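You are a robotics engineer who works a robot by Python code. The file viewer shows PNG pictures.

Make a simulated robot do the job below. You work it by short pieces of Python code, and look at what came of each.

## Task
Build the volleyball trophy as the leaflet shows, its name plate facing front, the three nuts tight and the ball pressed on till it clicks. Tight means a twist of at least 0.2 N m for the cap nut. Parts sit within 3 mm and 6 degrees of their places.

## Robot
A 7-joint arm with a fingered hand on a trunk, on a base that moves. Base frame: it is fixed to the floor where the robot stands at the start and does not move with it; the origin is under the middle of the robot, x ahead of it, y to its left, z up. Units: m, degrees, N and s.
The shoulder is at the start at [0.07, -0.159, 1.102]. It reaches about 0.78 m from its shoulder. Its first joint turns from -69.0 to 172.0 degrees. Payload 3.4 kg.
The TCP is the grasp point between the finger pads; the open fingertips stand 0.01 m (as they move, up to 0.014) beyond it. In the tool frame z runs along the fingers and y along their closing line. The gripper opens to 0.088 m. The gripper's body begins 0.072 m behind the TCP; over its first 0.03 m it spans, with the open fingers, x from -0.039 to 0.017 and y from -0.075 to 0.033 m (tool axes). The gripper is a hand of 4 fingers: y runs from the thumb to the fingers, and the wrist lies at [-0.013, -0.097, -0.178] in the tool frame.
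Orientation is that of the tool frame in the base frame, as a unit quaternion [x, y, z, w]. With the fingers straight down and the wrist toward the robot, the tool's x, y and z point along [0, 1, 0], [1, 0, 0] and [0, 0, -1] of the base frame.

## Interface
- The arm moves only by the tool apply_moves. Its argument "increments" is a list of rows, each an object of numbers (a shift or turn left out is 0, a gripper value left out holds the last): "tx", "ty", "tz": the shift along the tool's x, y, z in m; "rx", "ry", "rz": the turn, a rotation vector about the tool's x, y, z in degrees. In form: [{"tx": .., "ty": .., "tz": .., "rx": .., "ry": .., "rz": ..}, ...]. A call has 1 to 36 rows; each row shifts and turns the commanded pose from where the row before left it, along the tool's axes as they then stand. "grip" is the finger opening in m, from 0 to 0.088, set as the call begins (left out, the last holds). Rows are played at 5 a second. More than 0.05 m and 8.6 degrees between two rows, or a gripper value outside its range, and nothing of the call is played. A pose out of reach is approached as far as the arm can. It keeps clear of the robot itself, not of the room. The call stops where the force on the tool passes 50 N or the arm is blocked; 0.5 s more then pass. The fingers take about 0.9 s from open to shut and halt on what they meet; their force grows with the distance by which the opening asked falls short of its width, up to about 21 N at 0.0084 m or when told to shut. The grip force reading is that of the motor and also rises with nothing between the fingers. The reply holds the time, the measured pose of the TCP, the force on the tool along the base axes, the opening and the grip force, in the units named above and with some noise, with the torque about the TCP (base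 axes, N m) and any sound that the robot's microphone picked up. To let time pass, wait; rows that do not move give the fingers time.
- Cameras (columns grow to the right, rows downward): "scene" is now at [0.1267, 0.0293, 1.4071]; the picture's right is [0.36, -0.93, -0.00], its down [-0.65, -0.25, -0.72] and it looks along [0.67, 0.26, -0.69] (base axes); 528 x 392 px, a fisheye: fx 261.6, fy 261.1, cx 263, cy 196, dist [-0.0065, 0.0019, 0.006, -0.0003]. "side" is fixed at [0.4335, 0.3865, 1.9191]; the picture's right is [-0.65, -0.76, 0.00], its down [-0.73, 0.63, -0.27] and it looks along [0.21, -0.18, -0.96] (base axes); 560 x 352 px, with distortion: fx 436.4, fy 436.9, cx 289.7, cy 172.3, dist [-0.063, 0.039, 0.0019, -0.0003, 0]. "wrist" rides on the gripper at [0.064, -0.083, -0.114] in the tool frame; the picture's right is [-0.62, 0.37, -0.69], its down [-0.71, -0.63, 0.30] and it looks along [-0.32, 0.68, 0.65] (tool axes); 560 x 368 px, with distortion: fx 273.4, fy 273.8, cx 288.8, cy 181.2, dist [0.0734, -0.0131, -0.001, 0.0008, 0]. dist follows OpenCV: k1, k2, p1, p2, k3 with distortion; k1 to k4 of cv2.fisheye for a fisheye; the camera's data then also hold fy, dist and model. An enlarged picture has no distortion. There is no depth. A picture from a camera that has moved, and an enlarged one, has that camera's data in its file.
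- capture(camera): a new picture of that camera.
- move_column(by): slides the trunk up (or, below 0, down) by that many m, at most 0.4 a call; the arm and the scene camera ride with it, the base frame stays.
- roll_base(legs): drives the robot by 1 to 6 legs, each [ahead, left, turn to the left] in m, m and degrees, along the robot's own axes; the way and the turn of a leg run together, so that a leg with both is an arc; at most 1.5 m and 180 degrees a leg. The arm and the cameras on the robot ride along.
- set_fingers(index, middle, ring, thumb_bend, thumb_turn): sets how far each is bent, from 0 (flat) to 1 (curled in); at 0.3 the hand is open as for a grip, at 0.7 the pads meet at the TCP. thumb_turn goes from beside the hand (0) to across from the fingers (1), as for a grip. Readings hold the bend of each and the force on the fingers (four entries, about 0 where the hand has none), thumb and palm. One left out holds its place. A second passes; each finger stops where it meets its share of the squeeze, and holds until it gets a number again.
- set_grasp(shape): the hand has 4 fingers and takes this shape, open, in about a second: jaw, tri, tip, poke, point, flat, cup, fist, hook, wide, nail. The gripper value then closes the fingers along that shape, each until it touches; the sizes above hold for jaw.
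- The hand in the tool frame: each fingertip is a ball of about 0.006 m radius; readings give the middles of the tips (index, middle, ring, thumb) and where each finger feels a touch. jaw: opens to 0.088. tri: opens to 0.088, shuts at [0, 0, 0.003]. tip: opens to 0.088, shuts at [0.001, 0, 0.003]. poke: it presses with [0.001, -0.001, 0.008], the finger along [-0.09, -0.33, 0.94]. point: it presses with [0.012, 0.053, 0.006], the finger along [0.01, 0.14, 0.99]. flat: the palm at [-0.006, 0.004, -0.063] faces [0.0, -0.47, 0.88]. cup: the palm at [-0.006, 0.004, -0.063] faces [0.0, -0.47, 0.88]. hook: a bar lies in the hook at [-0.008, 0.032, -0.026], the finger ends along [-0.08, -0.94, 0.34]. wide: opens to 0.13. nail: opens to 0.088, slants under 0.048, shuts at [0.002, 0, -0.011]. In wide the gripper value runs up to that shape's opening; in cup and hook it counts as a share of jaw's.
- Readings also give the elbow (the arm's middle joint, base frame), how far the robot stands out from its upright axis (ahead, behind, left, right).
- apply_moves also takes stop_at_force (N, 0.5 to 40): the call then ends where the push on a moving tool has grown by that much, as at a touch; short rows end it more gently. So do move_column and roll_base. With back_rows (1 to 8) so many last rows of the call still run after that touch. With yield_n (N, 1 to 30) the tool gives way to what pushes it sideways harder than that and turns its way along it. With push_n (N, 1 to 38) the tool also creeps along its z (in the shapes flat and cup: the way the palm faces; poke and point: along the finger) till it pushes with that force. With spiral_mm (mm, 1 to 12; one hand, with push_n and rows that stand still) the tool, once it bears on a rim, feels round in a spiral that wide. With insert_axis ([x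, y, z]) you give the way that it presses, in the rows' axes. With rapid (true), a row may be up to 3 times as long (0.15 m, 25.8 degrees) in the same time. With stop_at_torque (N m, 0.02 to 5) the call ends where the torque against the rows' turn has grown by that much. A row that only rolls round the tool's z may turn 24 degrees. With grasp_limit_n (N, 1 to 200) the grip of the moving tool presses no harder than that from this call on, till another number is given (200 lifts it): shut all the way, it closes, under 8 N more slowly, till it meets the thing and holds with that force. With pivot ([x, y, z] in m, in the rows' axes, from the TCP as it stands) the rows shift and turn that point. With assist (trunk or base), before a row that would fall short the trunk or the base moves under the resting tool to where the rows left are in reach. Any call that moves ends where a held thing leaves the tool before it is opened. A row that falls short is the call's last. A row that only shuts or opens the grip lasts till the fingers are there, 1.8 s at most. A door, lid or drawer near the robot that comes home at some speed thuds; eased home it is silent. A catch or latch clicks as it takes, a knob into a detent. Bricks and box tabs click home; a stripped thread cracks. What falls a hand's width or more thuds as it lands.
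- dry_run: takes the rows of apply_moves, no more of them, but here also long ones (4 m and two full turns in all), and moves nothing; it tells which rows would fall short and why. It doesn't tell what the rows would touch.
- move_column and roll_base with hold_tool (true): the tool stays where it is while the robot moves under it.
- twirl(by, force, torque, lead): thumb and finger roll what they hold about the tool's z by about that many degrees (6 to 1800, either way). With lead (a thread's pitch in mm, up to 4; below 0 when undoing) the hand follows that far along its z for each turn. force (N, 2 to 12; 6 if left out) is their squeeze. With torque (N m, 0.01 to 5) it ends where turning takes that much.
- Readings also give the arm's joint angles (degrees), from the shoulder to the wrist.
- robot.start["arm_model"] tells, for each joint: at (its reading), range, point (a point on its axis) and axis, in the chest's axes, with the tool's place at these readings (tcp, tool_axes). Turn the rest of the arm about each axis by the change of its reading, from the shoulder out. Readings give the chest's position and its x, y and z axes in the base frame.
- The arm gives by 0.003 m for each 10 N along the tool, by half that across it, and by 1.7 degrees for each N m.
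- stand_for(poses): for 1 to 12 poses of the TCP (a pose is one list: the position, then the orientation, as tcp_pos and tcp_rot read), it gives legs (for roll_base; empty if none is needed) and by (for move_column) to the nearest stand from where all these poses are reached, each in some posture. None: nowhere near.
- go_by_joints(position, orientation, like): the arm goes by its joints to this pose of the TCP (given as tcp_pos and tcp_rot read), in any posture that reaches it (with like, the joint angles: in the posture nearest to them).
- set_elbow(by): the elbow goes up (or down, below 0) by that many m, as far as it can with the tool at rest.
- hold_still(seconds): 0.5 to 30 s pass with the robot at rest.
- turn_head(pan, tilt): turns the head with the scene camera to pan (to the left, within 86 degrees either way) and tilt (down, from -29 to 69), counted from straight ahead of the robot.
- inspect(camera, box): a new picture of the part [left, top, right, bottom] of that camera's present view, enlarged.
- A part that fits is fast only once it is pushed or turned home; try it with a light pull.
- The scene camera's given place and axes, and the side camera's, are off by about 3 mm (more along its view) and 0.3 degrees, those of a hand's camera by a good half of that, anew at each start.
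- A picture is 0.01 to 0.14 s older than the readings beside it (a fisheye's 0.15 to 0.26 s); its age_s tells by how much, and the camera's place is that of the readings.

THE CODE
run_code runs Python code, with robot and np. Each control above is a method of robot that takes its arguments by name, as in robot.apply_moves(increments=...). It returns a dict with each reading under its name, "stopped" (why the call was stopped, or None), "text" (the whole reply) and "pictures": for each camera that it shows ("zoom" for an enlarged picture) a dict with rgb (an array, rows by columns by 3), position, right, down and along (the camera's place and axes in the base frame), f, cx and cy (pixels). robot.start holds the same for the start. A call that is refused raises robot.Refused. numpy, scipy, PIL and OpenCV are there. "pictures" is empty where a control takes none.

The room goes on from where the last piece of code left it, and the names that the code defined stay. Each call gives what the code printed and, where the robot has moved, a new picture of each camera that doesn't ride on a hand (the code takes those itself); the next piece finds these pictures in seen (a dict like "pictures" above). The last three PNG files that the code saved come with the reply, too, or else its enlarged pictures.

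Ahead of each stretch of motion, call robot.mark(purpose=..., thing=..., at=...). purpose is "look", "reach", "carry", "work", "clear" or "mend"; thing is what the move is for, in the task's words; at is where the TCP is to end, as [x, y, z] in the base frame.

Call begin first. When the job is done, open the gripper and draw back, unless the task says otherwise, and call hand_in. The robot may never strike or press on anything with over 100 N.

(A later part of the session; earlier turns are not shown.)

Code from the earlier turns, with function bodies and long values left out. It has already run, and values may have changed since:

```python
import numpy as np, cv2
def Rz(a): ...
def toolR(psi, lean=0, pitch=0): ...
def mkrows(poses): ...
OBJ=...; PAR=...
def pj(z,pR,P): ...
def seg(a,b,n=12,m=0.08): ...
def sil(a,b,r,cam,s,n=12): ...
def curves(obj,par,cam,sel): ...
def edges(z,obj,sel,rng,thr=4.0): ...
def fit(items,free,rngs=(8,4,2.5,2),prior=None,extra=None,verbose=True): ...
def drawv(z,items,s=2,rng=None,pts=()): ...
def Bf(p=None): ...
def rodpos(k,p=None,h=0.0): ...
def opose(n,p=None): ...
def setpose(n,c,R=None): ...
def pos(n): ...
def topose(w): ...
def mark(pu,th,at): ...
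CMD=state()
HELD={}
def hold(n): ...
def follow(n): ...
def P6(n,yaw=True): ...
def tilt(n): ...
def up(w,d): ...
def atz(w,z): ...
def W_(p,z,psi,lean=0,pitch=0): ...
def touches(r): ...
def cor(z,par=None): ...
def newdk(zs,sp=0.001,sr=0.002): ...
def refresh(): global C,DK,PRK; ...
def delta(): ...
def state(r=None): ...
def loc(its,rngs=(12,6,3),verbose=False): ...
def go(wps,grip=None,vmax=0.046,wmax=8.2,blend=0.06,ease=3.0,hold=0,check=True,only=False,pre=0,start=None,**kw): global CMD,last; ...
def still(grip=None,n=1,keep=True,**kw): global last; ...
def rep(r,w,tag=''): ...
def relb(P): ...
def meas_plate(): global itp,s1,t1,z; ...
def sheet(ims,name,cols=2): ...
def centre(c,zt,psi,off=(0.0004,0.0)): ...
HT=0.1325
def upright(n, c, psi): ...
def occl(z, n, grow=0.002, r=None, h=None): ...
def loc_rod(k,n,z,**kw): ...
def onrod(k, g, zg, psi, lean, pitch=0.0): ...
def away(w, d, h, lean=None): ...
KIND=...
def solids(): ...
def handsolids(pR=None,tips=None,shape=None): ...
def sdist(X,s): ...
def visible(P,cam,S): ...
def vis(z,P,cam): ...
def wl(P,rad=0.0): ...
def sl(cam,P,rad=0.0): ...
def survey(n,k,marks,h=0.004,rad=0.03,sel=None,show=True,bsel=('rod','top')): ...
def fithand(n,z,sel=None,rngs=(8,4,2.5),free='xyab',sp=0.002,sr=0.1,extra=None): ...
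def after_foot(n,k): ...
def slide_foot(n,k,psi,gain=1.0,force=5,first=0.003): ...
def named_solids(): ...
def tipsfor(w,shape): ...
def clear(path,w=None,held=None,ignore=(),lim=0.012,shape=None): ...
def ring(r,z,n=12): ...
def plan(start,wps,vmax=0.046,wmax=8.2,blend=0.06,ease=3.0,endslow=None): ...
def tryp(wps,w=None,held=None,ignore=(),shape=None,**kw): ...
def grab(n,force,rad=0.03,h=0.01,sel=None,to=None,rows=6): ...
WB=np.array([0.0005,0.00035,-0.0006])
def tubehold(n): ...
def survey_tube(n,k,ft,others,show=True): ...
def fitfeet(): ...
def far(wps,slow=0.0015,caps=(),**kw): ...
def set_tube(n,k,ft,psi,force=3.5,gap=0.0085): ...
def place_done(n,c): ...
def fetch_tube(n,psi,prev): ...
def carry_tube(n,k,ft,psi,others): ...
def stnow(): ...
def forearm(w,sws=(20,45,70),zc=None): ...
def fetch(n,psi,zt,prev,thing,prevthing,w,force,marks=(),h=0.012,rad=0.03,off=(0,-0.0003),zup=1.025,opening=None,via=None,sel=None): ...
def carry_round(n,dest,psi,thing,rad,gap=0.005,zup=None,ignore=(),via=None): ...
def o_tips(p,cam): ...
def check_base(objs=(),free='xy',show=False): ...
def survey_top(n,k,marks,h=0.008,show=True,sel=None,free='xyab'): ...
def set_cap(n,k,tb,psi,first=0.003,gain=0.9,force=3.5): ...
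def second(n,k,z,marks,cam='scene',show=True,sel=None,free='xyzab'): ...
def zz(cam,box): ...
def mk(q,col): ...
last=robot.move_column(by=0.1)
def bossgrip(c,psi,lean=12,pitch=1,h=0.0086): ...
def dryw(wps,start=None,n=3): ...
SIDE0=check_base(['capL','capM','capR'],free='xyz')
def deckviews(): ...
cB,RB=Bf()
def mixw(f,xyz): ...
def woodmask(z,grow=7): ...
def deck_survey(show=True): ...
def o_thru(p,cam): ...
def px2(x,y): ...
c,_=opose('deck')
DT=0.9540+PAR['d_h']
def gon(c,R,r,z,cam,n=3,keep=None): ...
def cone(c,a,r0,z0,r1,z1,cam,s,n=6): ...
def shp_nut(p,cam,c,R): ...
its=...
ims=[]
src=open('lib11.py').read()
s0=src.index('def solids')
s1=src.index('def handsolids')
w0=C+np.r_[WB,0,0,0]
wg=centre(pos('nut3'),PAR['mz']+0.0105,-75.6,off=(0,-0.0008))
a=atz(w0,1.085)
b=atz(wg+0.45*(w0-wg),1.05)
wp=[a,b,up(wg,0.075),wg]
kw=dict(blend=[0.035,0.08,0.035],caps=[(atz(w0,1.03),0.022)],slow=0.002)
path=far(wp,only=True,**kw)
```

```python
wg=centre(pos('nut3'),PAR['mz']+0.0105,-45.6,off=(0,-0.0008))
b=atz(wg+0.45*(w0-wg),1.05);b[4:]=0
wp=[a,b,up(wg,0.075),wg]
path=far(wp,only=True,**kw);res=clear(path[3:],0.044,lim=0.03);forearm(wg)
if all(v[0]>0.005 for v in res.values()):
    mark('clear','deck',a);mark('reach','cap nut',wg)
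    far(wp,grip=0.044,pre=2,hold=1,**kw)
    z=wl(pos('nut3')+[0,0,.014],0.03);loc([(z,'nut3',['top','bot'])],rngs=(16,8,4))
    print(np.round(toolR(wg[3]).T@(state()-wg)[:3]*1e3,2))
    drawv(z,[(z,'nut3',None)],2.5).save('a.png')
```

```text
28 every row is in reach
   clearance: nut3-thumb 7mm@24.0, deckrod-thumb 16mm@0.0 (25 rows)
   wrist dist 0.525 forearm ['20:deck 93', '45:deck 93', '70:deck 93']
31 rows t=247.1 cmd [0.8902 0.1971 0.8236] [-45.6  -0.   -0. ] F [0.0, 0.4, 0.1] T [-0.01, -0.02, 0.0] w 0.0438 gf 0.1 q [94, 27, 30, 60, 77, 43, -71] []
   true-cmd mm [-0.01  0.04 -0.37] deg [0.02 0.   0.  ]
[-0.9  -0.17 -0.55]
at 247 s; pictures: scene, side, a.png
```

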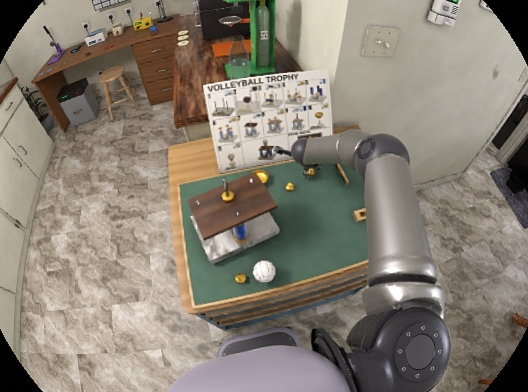

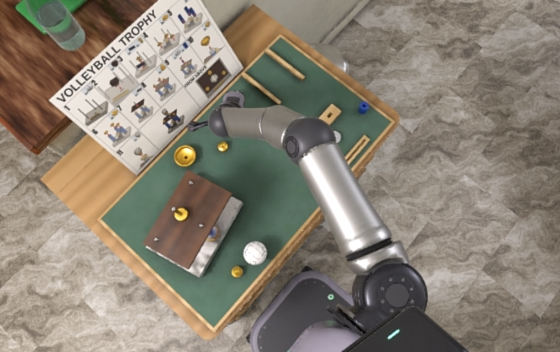

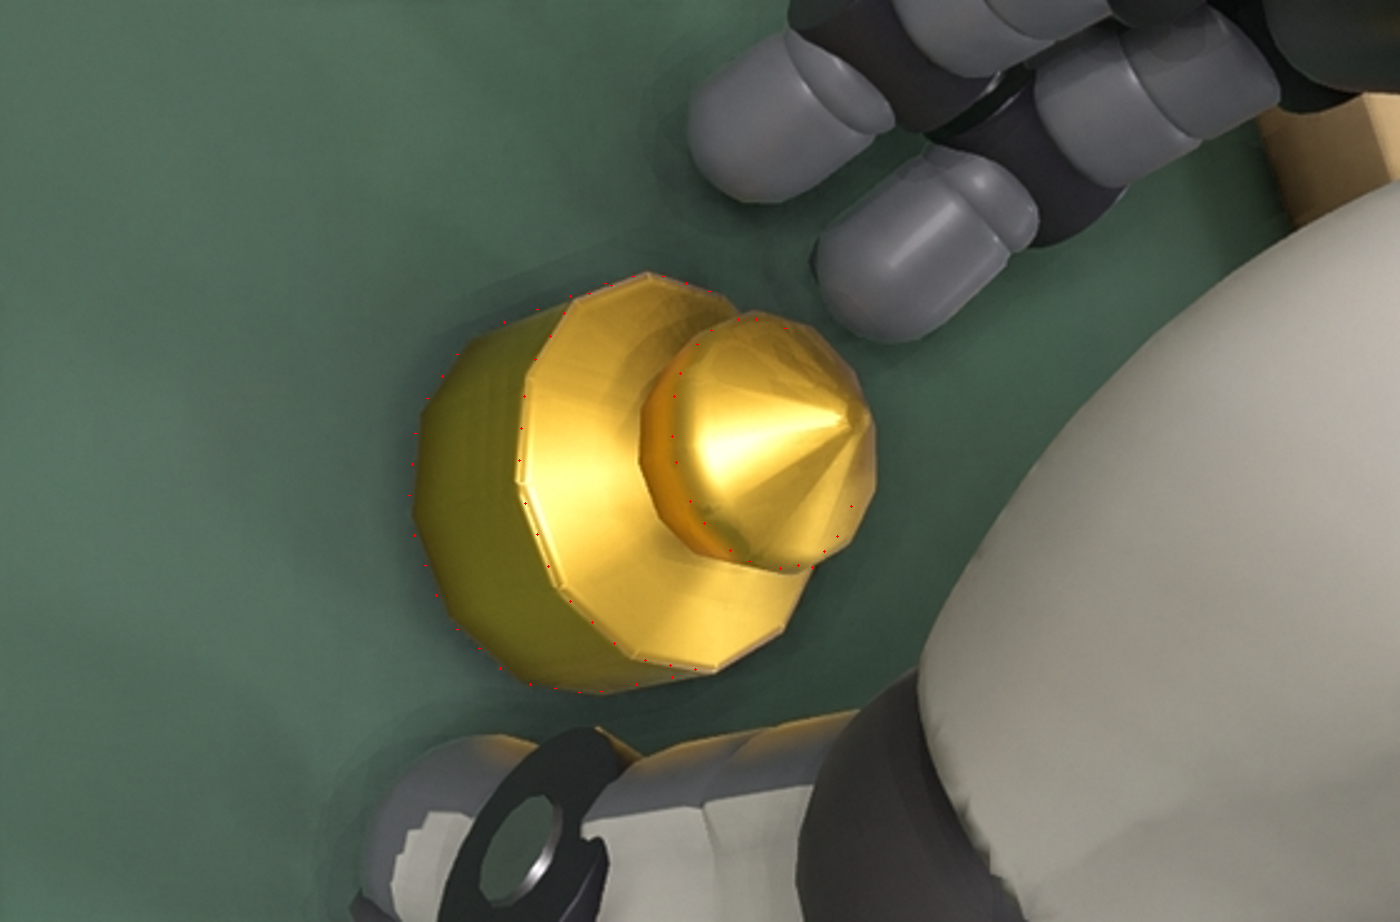

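```python
def shp_nut(p,cam,c,R):
    a=R[:,2];o=dict(top=gon(c,R,p['n_r'],p['n_h'],cam,keep=lambda nv,av: nv>-.3),bot=gon(c,R,p['n_r'],p['n_b'],cam,keep=lambda nv,av: nv>.1),
      ring=gon(c,R,p['n_ar'],p['n_az'],cam,3,keep=lambda nv,av: nv<.1),low=gon(c,R,p['n_lr'],p['n_lz'],cam,3,keep=lambda nv,av: nv>.35))
    return o
src2=src[s0:s1].replace("(p['n_r']-.0004,0,p['n_h']),(.008,0,.026)","(p['n_r']-.0012,0,p['n_h']-.0003),(.002,0,.022)");exec(src2)
PAR.update(n_b=0.0003,n_ar=.0080,n_az=.022,n_lr=.0075,n_lz=.018)
vs=list(V_nut3)+list(V_nut2)
its=[(z,'nut3',None)]+[(v,'nut3',['top','bot']) for v in V_nut3]+[(v,'nut2',['top','bot']) for v in V_nut2]
fit(its,['nut3h','n_r','n_h','n_ar','n_az','n_lr','n_lz']+list(PRK),rngs=(8,5,3,2),prior={**PRK,'n_lr':(.0075,.0005)})
drawv(z,[(z,'nut3',None)],2.5).save('a.png')
```

```text
wrist/nut3:66,0.22 side/nut3:42,0.18 scene/nut3:39,0.37 side/nut2:42,0.13 scene/nut2:39,0.21
nut3h=0.2585(8.93) n_r=0.0134(0.02) n_h=0.0119(0.07) n_ar=0.0082(0.06) n_az=0.0225(0.12) n_lr=0.0074(0.15) n_lz=0.0166(0.21) e98_0=0.0000(0.03) e98_1=0.0001(0.20) e98_2=-0.0004(0.28) e98_3=0.0002(0.60) e98_4=-0.0000(0.59) e98_5=-0.0000(0.60)
at 247 s; pictures: a.png
```

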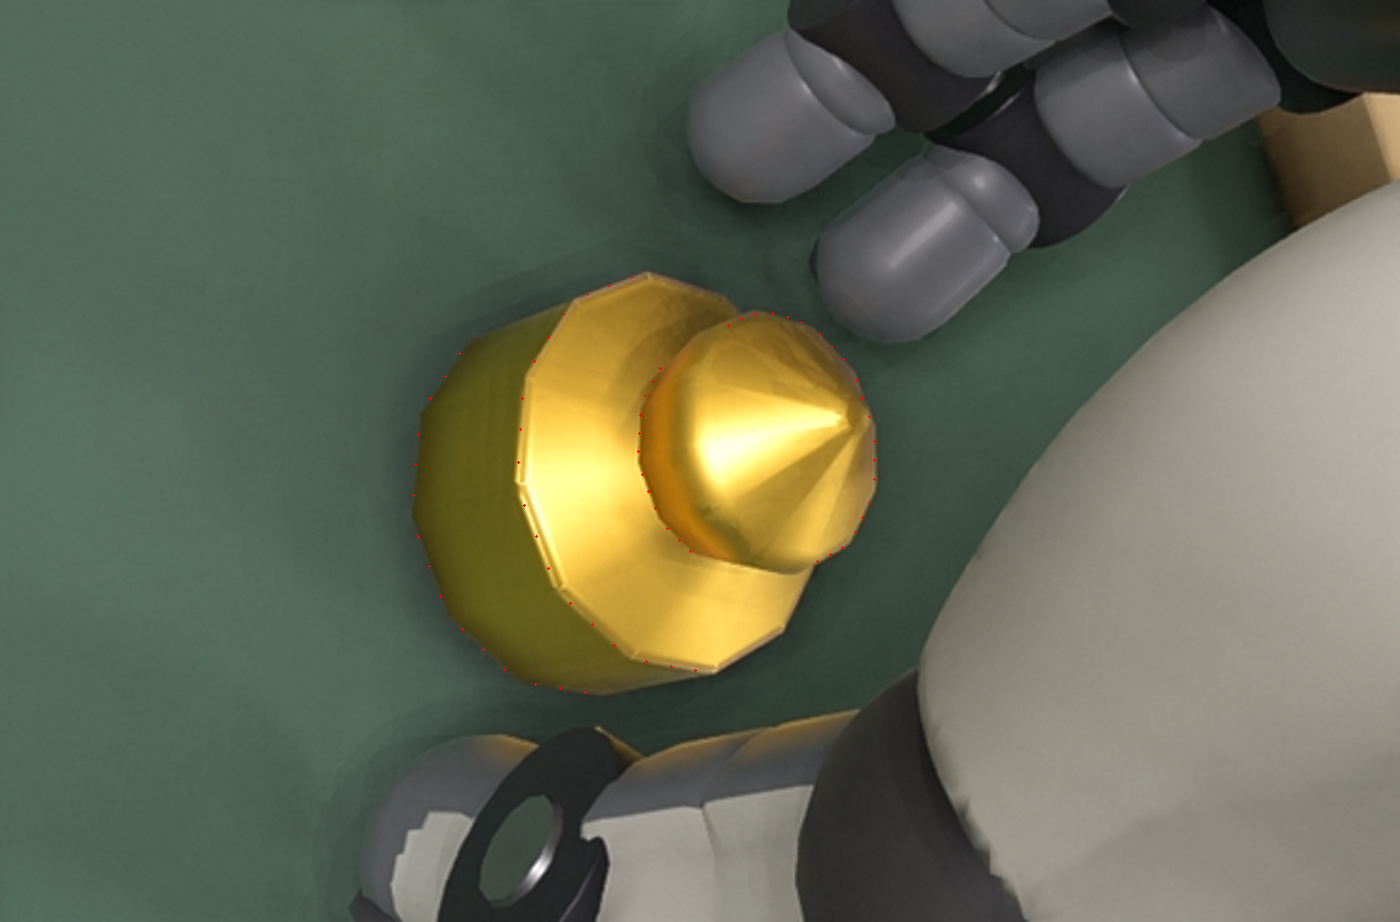

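```python
r=still(grip=0,grasp_limit_n=20)
print(last['fingertips'],touches(last),last['finger forces'])
z=wl(pos('nut3')+[0,0,.014],0.03);fithand('nut3',z,None,rngs=(14,8,4,2.5),free='xyabh');hold('nut3')
drawv(z,[(z,'nut3',None)],2).save('a.png')
```

```text
still t=248.5 cmd [0.8903 0.1971 0.8236] [-45.6  -0.   -0. ] F [-0.4, 0.2, 0.2] T [-0.04, 0.0, 0.0] w 0.0166 gf 19.7 q [94, 27, 30, 60, 77, 44, -71] ['mean force: [0.19, -0.15, -0.14]']
[[0.0088, 0.0125, 0.0038], [-0.0066, 0.0132, 0.0038], [-0.0207, -0.0067, -0.0477], [-0.0013, -0.0176, 0.0011]] [[0.0078, 0.0098, 0.004], [-0.0067, 0.01, 0.0022], None, [-0.0009, -0.014, 0.0025]] [9.4, 5.8, 0.0, 0.0, 15.0, 0.0]
   nut3 moved mm [-1.14 -1.05  0.  ] tilt [-0.91  3.51 21.4 ] in tool mm [-0.75 -0.62 11.01] pts 46 res 0.49
at 249 s; pictures: scene, side, a.png
```

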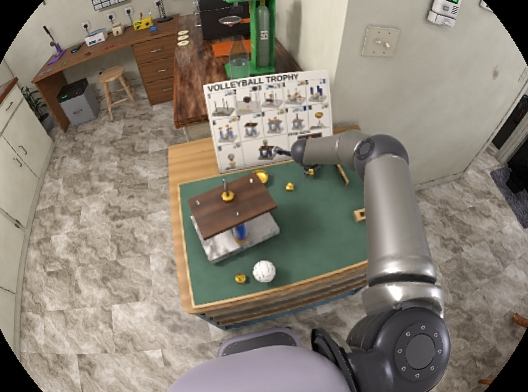

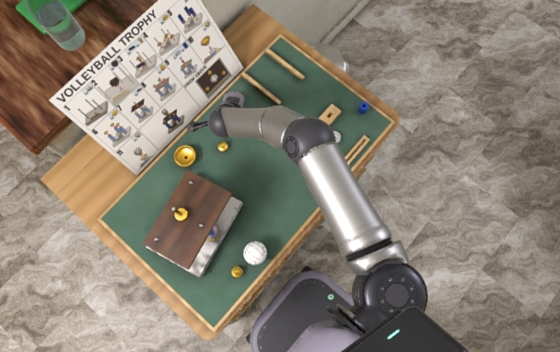

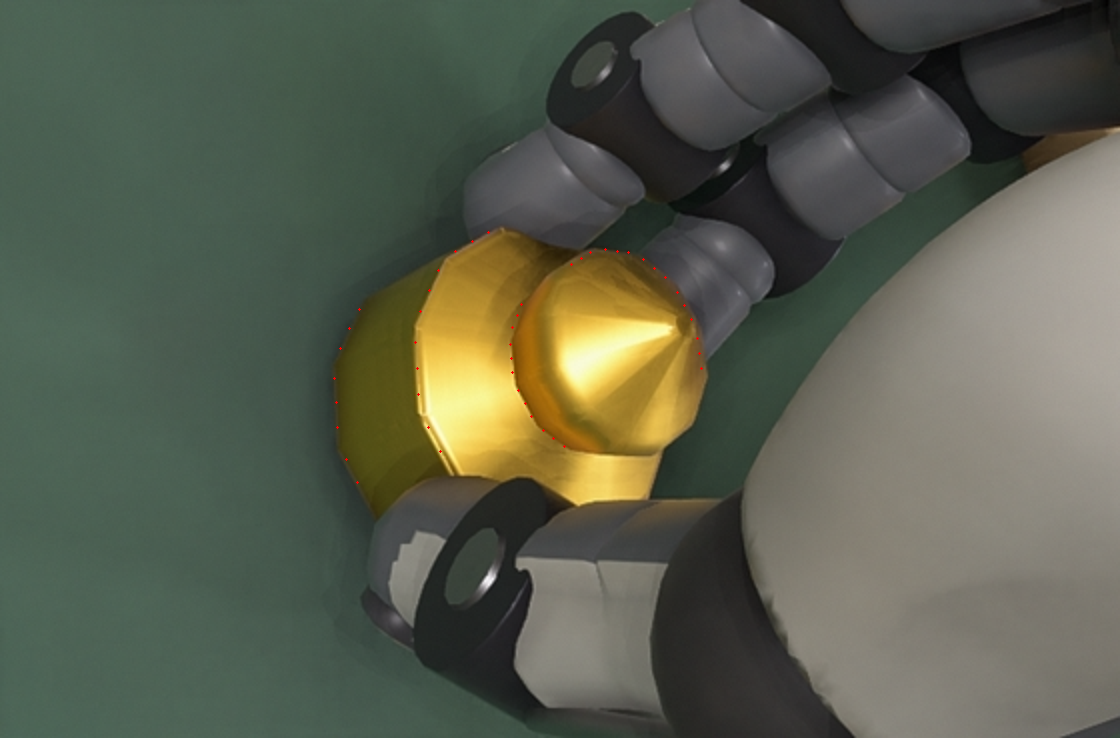

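```python
tip=rodpos('R',h=HT);t_,Q_=HELD['nut3']
wt=upright('nut3',tip,45);w0=state();print(wt)
a=atz(w0+0.3*(wt-w0),1.0);b=atz(w0+0.97*(wt-w0),wt[2]+0.035)
wp=[up(w0,0.06),a,b,up(wt,0.004)];kw=dict(blend=[0.04,0.07,0.025],ease=4,vmax=0.042,slow=0.0015)
path=far(wp,only=True,**kw);res=clear(path,held=('nut3',ring(.0135,0)+ring(.0135,.012)),lim=0.03)
if all(v[0]>0.003 for v in res.values()):
    mark('carry','cap nut',wt);r=far(wp,hold=2,**kw)
    follow('nut3');z=wl(pos('nut3')+[0,0,.008],0.03);zb=wl(pos('deck'),0.11)
    sheet([drawv(z,[(z,'nut3',None),(z,'deck',None)],1.4,pts=[tip]),drawv(zb,[(zb,'deck',None),(zb,'base',None)],1.4)],'a.png')
```

```text
[ 0.7605  0.4006  0.9876 45.      3.1355 -1.8011]
19 every row is in reach
   clearance: rodR-thumb 9mm@19.0, capM-held 25mm@19.0, deck-held 15mm@19.0 (19 rows)
21 rows t=252.9 cmd [0.7602 0.4005 0.9917] [45.   3.1 -1.8] F [-0.9, 1.4, -0.8] T [0.01, 0.0, 0.01] w 0.0141 gf 20.1 q [128, 43, 33, 110, 95, 18, -155] ['mean force: [-0.54, 0.01, 0.22]']
at 253 s; pictures: scene, side, a.png
```

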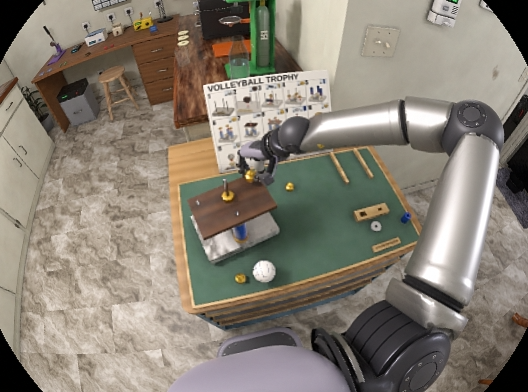

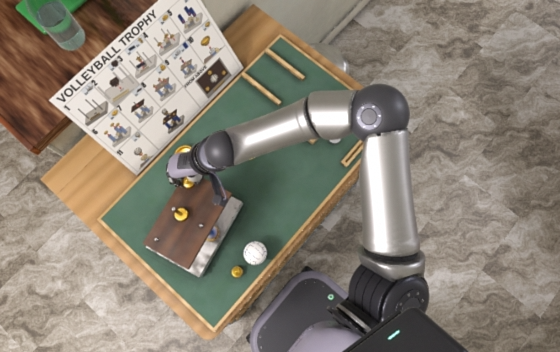

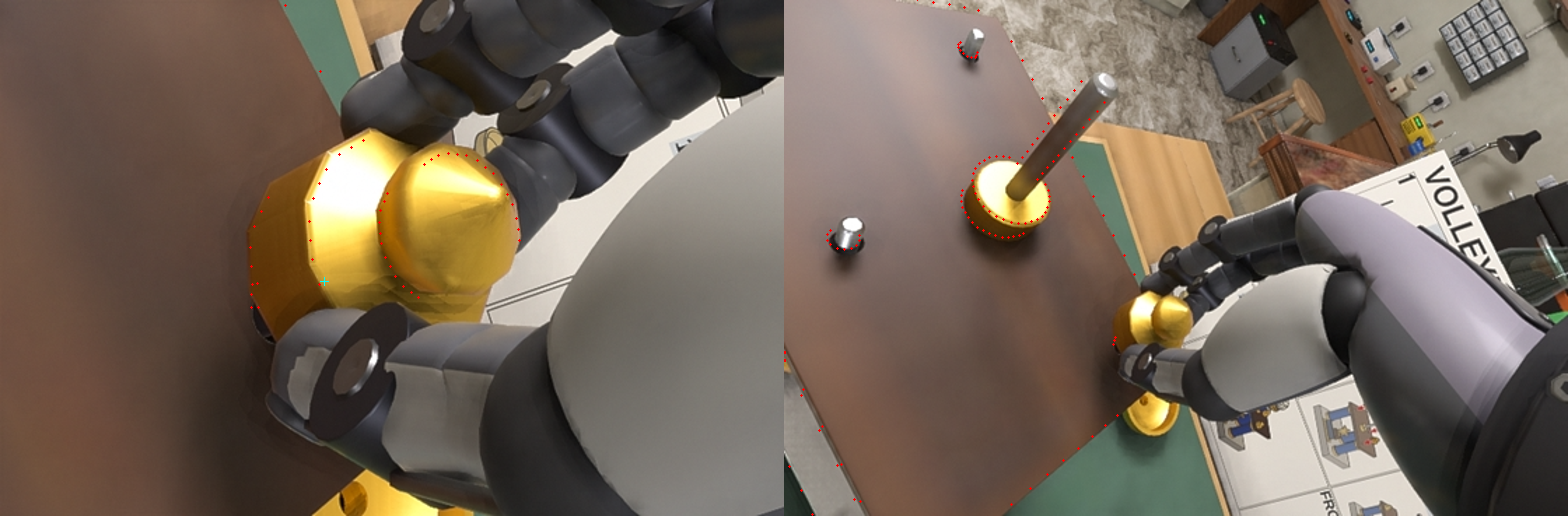

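```python
print(last['fingertips'],touches(last),last['finger forces'])
def o_studs(p,cam):
    o={}
    for k in 'LRB':
        for s in (1,-1): o['rod'+k+str(s)]=sil(rodpos(k,p,0.123),rodpos(k,p,0.131),p['rr'],cam,s,6)
    return o
OBJ['studs']=o_studs
def fixedviews(P,rad=0.01,refit=False):
    cB,RB=Bf();t=sl('side',cB+[0,0,.1],0.13);s=sl('scene',cB+[0,0,.1],0.13);t1=sl('side',P,rad);s1=sl('scene',P,rad)
    for q in (t,t1): q['dk']=SIDE0[0]['dk'];q['piv']=SIDE0[0]['piv']
    prs=newdk([s,s1],0.0008,0.0006);tw=woodmask(dict(t));sw=woodmask(dict(s))
    its=[(tw,'deck',['top','bot','boss']),(sw,'deck',['top','bot','v','boss']),(s,'base',['top']),(s,'studs',None)]
    fit(its,list(prs)+(['deckx','decky','deckh','deckz'] if refit else []),rngs=(4,2.5),prior=prs,verbose=refit)
    return t1,s1,t,s
t1,s1,t,s=fixedviews(pos('nut3')+[0,0,.005],refit=True)
loc([(zb,'deck',['top','boss','rod']),(zb,'studs',None)],rngs=(10,5,2.5),verbose=True);follow('nut3')
fithand('nut3',z,None,rngs=(14,8,4,2.5),free='xyabh');print(relb(pos('nut3')-tip))
def crop(v,items,P,h=260,s=4,pts=()):
    im=drawv(v,items,s,pts=pts);u=pj(v,cor(v),np.array(P)[None])[0]*s;return im.crop((int(u[0]-h),int(u[1]-h),int(u[0]+h),int(u[1]+h)))
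P=pos('nut3')+[0,0,.008]
sheet([crop(v,[(v,'nut3',None),(v,'studs',None)],P,s=sc,pts=[tip]) for v,sc in ((z,2),(s1,4),(t1,4))]+[drawv(zb,[(zb,'deck',None),(zb,'studs',None)],1.6)],'a.png',3)
```

```text
[[0.0088, 0.0125, 0.0038], [-0.0077, 0.0122, 0.0029], [-0.0215, -0.0024, -0.0549], [0.0005, -0.0169, 0.0028]] [[0.0083, 0.0101, 0.0027], [-0.0063, 0.009, 0.0036], None, [0.0003, -0.0139, 0.0018]] [13.4, 6.6, 0.1, 0.0, 19.7, 0.0]
side/deck:108,0.18 scene/deck:126,0.13 scene/base:35,0.11 scene/studs:24,0.25
e101_0=0.0002(0.11) e101_1=0.0001(0.05) e101_2=0.0003(0.26) e101_3=0.0001(0.27) e101_4=-0.0001(0.29) e101_5=0.0001(0.28) deckx=0.7155(0.09) decky=0.4590(0.05) deckh=0.3767(0.66) deckz=0.1417(0.29)
wrist/deck:93,0.26 wrist/studs:24,0.45
e100_0=-0.0005(0.06) e100_1=0.0008(0.07) e100_2=0.0007(0.13) e100_3=0.0003(0.56) e100_4=0.0000(0.56) e100_5=-0.0006(0.52)
   true-cmd mm [-0.49  0.83  0.7 ] deg [ 0.02  0.   -0.04]
   nut3 moved mm [-0.33  0.7   0.  ] tilt [ -1.33   0.03 112.24] in tool mm [-0.03 -0.36 11.06] pts 46 res 0.71
[-0.52  1.75  4.82]
at 253 s; pictures: a.png
```

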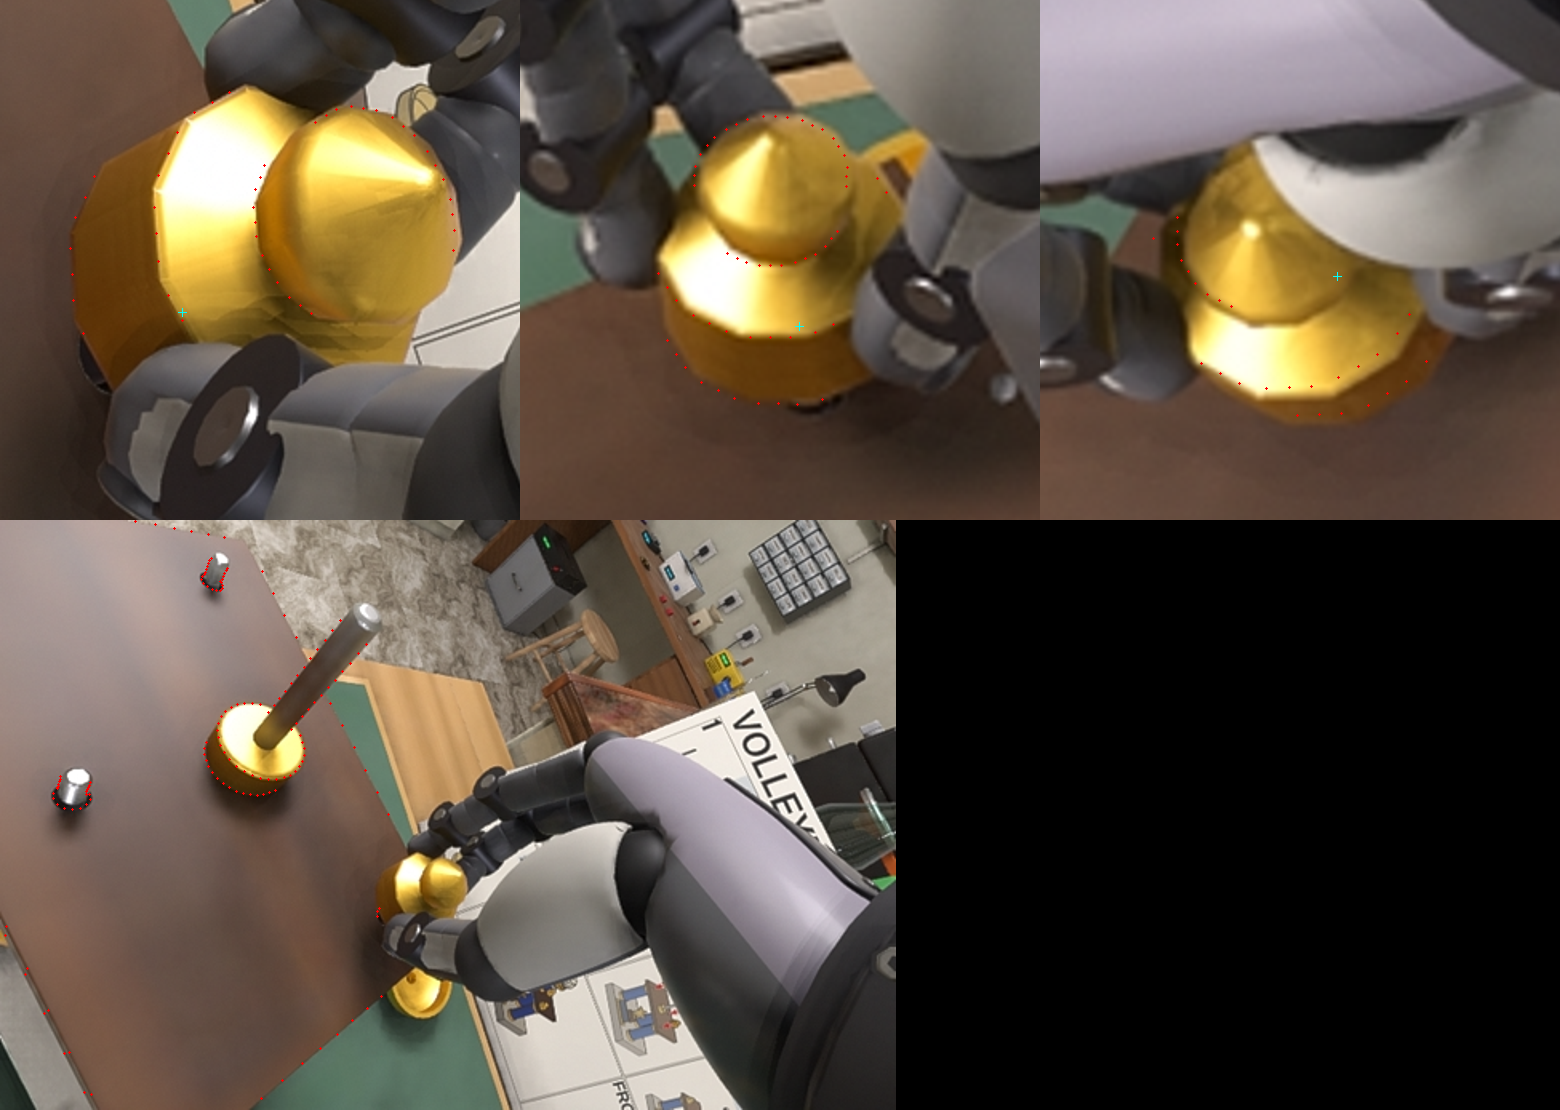

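```python
def nutfit(n,vs,k,show=True):
    tip=rodpos(k,h=HT);fithand(n,vs,None,rngs=(6,4,2.5,2),free='xyzabh',sp=0.003);hold(n)
    print('   nut - rod tip',relb(pos(n)-tip),'above deck %.2f'%((pos(n)[2]-DT)*1e3),[int(edges(v,n,None,3)[0].sum()) for v in vs])
    if show: sheet([crop(v,[(v,n,None),(v,'studs',None)],pos(n)+[0,0,.008],s=2 if v['kind']=='wrist' else 4,pts=[tip]) for v in vs],'a.png',3)
DT=pos('deck')[2]+PAR['d_h']
nutfit('nut3',[z,s1,t1],'R')
```

```text
nut3 moved mm [-1.63 -0.66  2.34] tilt [ -1.75  -0.43 111.43] in tool mm [ 0.79 -1.9   8.72] pts 46 res 0.26
   nut - rod tip [-2.27  1.74  7.16] above deck 18.29 [46, 56, 30]
at 253 s; pictures: a.png
```

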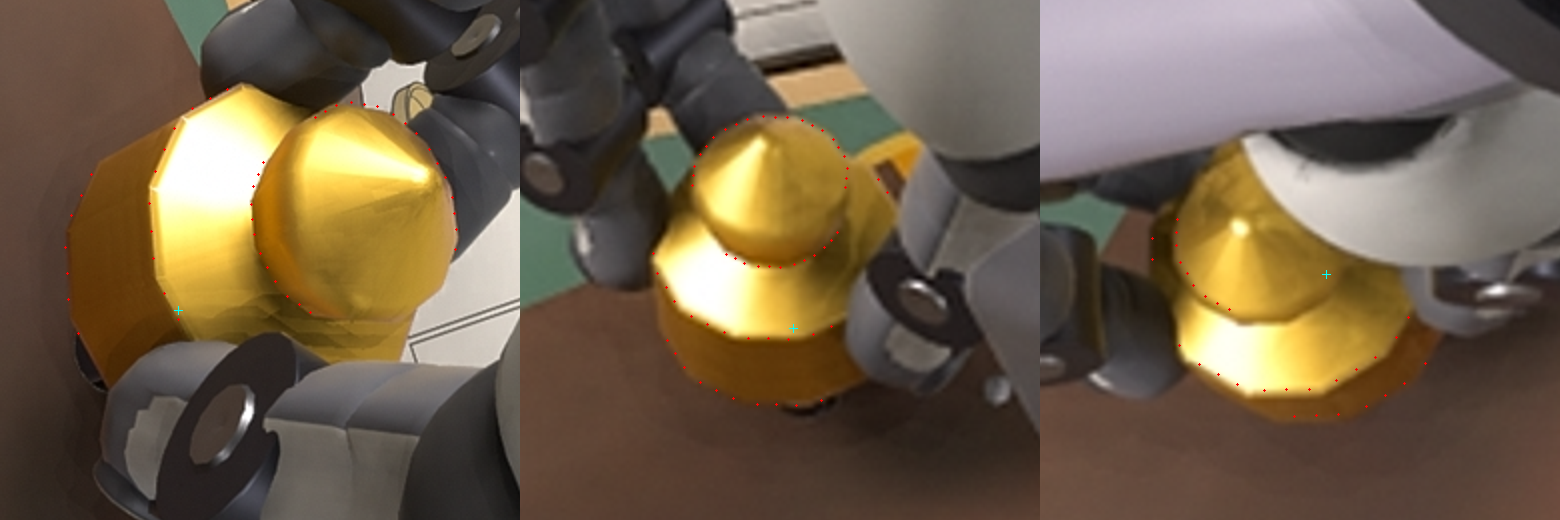

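```python
def nut_survey(n,k,show=True,wide=False,use=('side','scene')):
    tip=rodpos(k,h=HT);follow(n);z=wl(pos(n)+[0,0,.008],0.03);zb=wl(pos('deck'),0.11)
    t1,s1,t,s=fixedviews(pos(n)+[0,0,.005]);prs={s['dk']+str(i):(0.,0.0008 if i<3 else 0.0006) for i in range(6)}
    lm=[(zb,'deck',['top','boss','rod']),(zb,'studs',None)]+[(zb,m,['top','ring']) for m in DONE]
    loc(lm,rngs=(10,5,2.5));follow(n)
    fithand(n,z,None,rngs=(14,8,4) if wide else (8,4),free='xyabh')
    vs=[z]+[v for v in (s1,t1) if v['kind'] in use]
    its=lm+[(woodmask(dict(s)),'deck',['top','bot','v','boss']),(s,'studs',None),(s1,'studs',None),(s1,'deck',['top','boss'])]+[(v,n,None) for v in vs]
    pr={**PRK,**prs,n+'z':(PAR[n+'z'],0.002),n+'a':(PAR[n+'a'],0.1),n+'b':(PAR[n+'b'],0.1)}
    fit(its,P6(n)+list(PRK)+list(prs),rngs=(5,3,2),prior=pr,verbose=False);hold(n)
    print('   true-cmd',np.round(delta()[:3]*1e3,2),'in tool',np.round(HELD[n][0]*1e3,2),'tilt',tilt(n))
    print('   nut - rod tip',relb(pos(n)-tip),'above deck %.2f'%((pos(n)[2]-DT)*1e3),[int(edges(v,n,None,3)[0].sum()) for v in vs])
    if show: sheet([crop(v,[(v,n,None),(v,'studs',None),(v,'deck',None)],pos(n)+[0,0,.008],s=2 if v['kind']=='wrist' else 4,pts=[tip]) for v in (z,s1,t1)],'a.png',3)
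    return z,s1,t1
DONE=[]
vs=nut_survey('nut3','R')
```

```text
true-cmd mm [-0.42  0.9   0.61] deg [ 0.01 -0.   -0.02]
   nut3 moved mm [-0.   -0.15  0.  ] tilt [ -2.08  -0.62 111.44] in tool mm [ 0.68 -2.01  8.71] pts 46 res 0.22
   true-cmd [-0.56  0.82  0.88] in tool [ 0.74 -1.9   8.75] tilt [ -1.83  -0.58 111.49]
   nut - rod tip [-2.32  1.71  7.29] above deck 18.42 [46, 56, 30]
at 253 s; pictures: a.png
```

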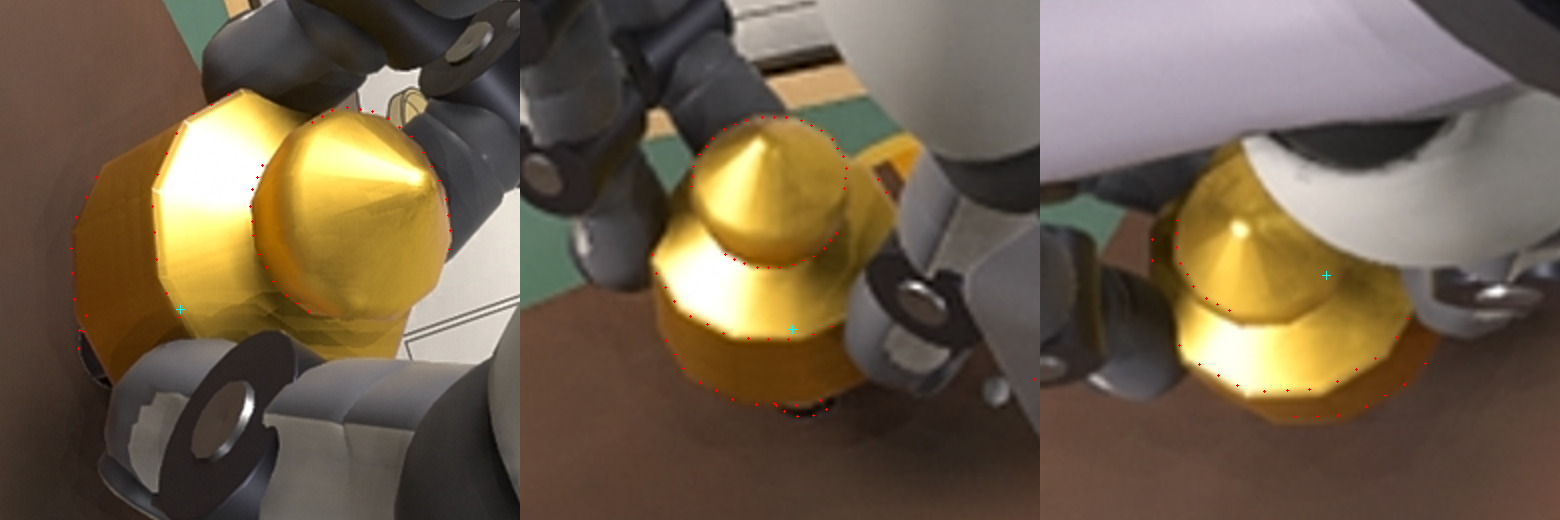

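```python
wt=upright('nut3',tip,45);print(wt)
r=go([up(wt,0.003),up(wt,0.0015)],vmax=0.002,ease=0,blend=0.001,stop_at_force=2.5,hold=2,check=False)
print(last['fingertips'],touches(last),last['finger forces'])
vs=nut_survey('nut3','R')
```

```text
[ 0.7626  0.4003  0.9853 45.      4.853  -2.6872]
6 rows t=254.5 cmd [0.763  0.3996 0.986 ] [45.   4.8 -2.7] F [-0.1, -0.8, -0.2] T [-0.01, 0.01, 0.02] w 0.0137 gf 19.6 q [126, 44, 34, 108, 98, 17, -159] ['mean force: [-0.32, -0.17, 0.25]']
[[0.0088, 0.0125, 0.0038], [-0.0077, 0.0122, 0.0029], [-0.0215, -0.0024, -0.0549], [0.0005, -0.0169, 0.0028]] [[0.0076, 0.0108, 0.0038], [-0.0067, 0.0091, 0.0031], None, [0.0006, -0.0143, 0.0026]] [13.7, 6.6, 0.1, 0.0, 19.9, 0.0]
   true-cmd mm [0.23 0.68 0.36] deg [ 0.   -0.02 -0.05]
   nut3 moved mm [-0.27 -0.14  0.  ] tilt [ -0.07   0.68 111.32] in tool mm [ 0.84 -2.19  8.75] pts 46 res 0.31
   true-cmd [0.31 0.86 0.36] in tool [ 0.9  -1.97  8.86] tilt [  0.29   0.65 111.63]
   nut - rod tip [ 0.6  -0.05  0.96] above deck 12.09 [46, 57, 32]
at 254 s; pictures: scene, side, a.png
```

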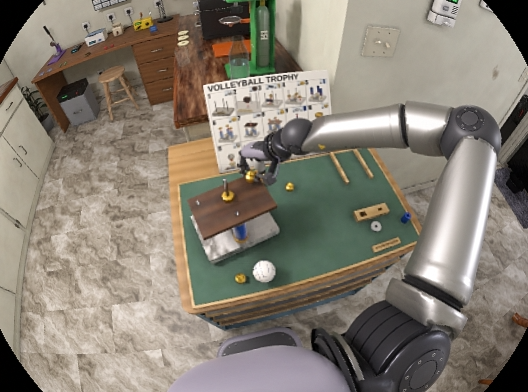

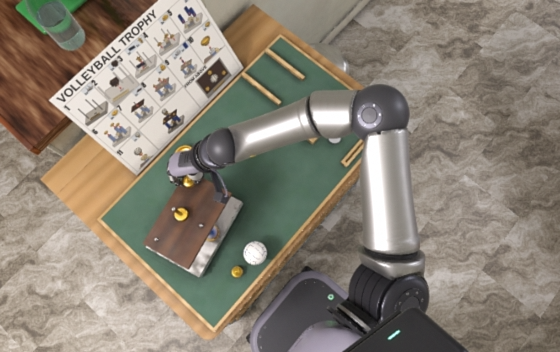

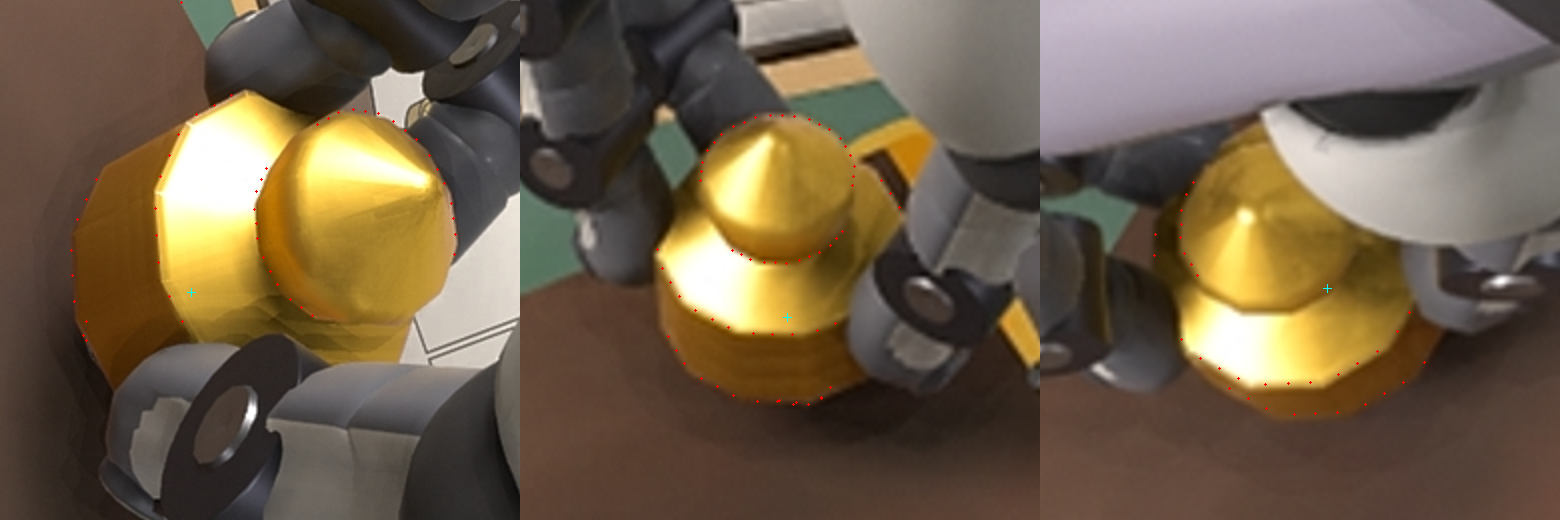

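```python
w0=state();w1=w0.copy();w1[:3]+=RB@[-0.0004,0.0,-0.0006]
r=go([w1,up(w1,-0.0105)],vmax=0.001,ease=0,blend=0.0002,stop_at_force=3.0,hold=2,check=False)
print(last['fingertips'],touches(last),last['finger forces'])
vs=nut_survey('nut3','R')
```

```text
14 rows t=257.2 cmd [0.763  0.3995 0.9786] [45.   4.8 -2.7] F [-1.6, 0.6, -0.2] T [-0.02, 0.01, 0.0] w 0.0132 gf 19.9 q [125, 44, 34, 108, 96, 16, -158] ["stopped in row 11: the force on the tool changed by as much as was asked; the commanded pose now lies on the row's line, as far along as the tool got"]
[[0.0099, 0.0127, 0.0041], [-0.0077, 0.0122, 0.0029], [-0.0215, -0.0024, -0.0549], [0.0007, -0.0169, 0.0038]] [[0.0091, 0.0094, 0.0026], [-0.0058, 0.0083, 0.0019], None, [0.0015, -0.0145, 0.0018]] [13.9, 6.2, 0.0, 0.0, 20.7, 0.0]
   true-cmd mm [-0.1   0.36  0.2 ] deg [ 0.   -0.02 -0.03]
   nut3 moved mm [-0.55 -0.14  0.  ] tilt [ -0.44   0.62 112.43] in tool mm [ 1.19 -2.45  8.87] pts 46 res 0.31
   true-cmd [-0.15  0.44  0.1 ] in tool [ 1.29 -2.39  8.86] tilt [ -0.2    0.64 112.34]
   nut - rod tip [-0.55 -0.12 -6.62] above deck 4.51 [46, 58, 30]
at 257 s; pictures: scene, side, a.png
```

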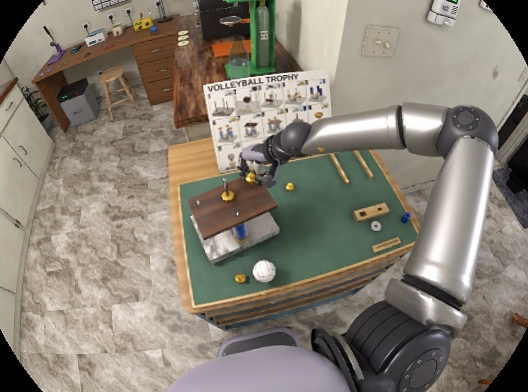

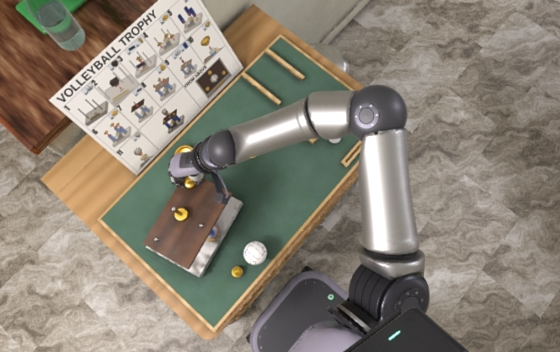

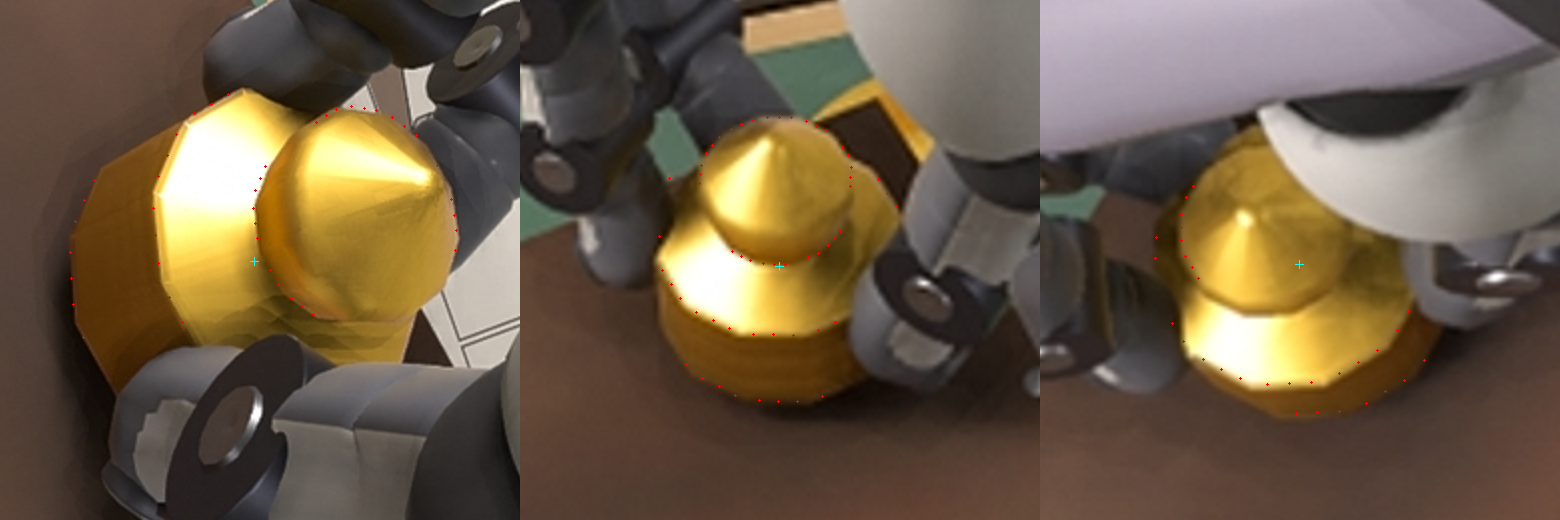

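```python
def turnpath(ang,axis,step=8.0,lead=0.0,ease=2,w0=None):
    w0=state() if w0 is None else w0;n=int(np.ceil(abs(ang)/step+ease));t=np.arange(n+1)/n
    v=np.minimum(1,np.minimum((np.arange(n)+.5),(n-.5-np.arange(n)))/max(ease,1e-6));u=np.r_[0,np.cumsum(v)]/v.sum();out=[]
    for f in u:
        w=w0.copy();w[:3]=np.r_[axis[:2],0]+Rz(-ang*f)@(w0[:3]-np.r_[axis[:2],0]);w[2]-=lead*ang*f/360;w[3]-=ang*f;out.append(w)
    return np.array(out)
def turn(ang,axis,step=8.0,lead=0.0,hold=0,ease=2,grip=None,**kw):
    global last,CMD
    path=turnpath(ang,axis,step,lead,ease);rows=mkrows([topose(w) for w in path])+[dict(tx=0.)]*hold
    d=robot.dry_run(increments=rows)
    if 'every row' not in d['text']: print(d['text'].split('\nfingertips')[0]);raise Exception('dry run')
    if grip is not None: kw['grip']=grip
    c0=C.copy();r=robot.apply_moves(increments=rows,**kw);last=r;CMD=path[-1];refresh()
    if r['stopped']: C[3]+=360*np.round((c0[3]-ang/2-C[3])/360);CMD=C.copy()
    rep(r,C,'%d rows'%len(rows));print('   turned %.1f sank %.2f'%(c0[3]-C[3],(c0[2]-C[2])*1e3),last['fingertips'],last['finger forces']);return r
ax=pos('nut3').copy()
p=turnpath(280,ax);clear(p,ignore=('nut3','rodR'),lim=0.04,w=0.02)
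for k in range(0,len(p),7): forearm(p[k])
print(robot.dry_run(increments=mkrows([topose(w) for w in p])[:36])['text'].split('\nfingertips')[0])
```

```text
clearance: capM-thumb 13mm@1.5, tube3-thumb 24mm@1.5, deck-thumb 3mm@1.5, boss-middle 22mm@33.2, deckrod-palm 7mm@16.5 (37 rows)
   wrist dist 0.384 forearm ['20:deckrod 144', '45:deckrod 144', '70:deckrod 144']
   wrist dist 0.347 forearm ['20:deckrod 106', '45:deckrod 106', '70:deckrod 106']
   wrist dist 0.411 forearm ['20:deckrod 73', '45:deckrod 73', '70:deckrod 73']
   wrist dist 0.509 forearm ['20:deckrod 90', '45:deckrod 89', '70:deckrod 84']
   wrist dist 0.559 forearm ['20:leaflet 103', '45:leaflet 103', '70:leaflet 103']
   wrist dist 0.530 forearm ['20:leaflet 123', '45:leaflet 123', '70:leaflet 123']
every row is in reach
at 257 s; pictures: scene, side
```

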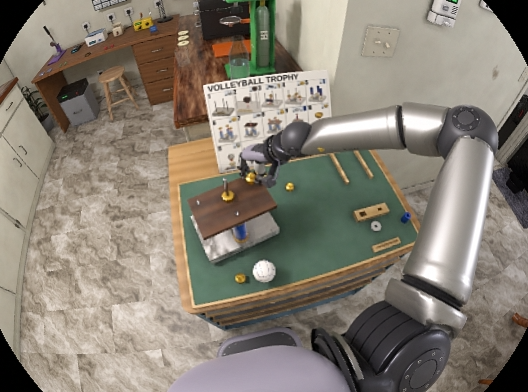

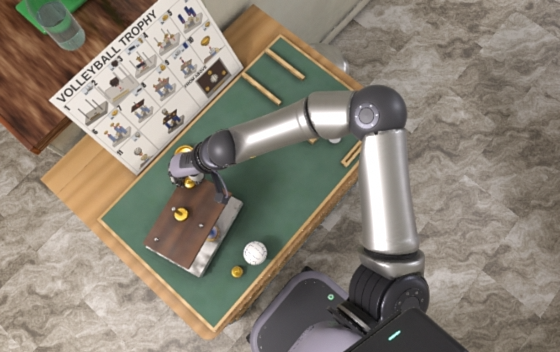

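```python
mark('work','cap nut',state())
h0=pos('nut3')[2]
r=turn(110,ax,push_n=2.5,stop_at_torque=0.25)
vs=nut_survey('nut3','R')
```

```text
16 rows t=261.1 cmd [0.7597 0.3977 0.977 ] [-65.    4.8  -2.7] F [-1.3, -0.5, 1.5] T [0.01, 0.04, 0.04] w 0.014 gf 18.8 q [112, 19, 52, 98, 82, 89, -31] []
   turned 110.0 sank 1.66 [[0.0032, 0.0127, 0.0033], [-0.0068, 0.011, 0.0028], [-0.0215, -0.0024, -0.0549], [0.0031, -0.0184, 0.0033]] [16.3, 10.0, 0.0, 0.1, 20.7, 0.1]
   true-cmd mm [-0.67 -0.44  0.22] deg [-0.    0.01  0.  ]
   nut3 moved mm [ 0.7 -0.2  0. ] tilt [ 0.02 -0.63 -2.4 ] in tool mm [ 1.83 -1.91  8.93] pts 44 res 0.58
   true-cmd [-0.69 -0.55  0.19] in tool [ 1.97 -2.62  8.16] tilt [ 0.29  0.1  -6.64]
   nut - rod tip [ 0.03 -0.   -7.44] above deck 3.69 [45, 26, 0]
at 261 s; pictures: scene, side, a.png
```

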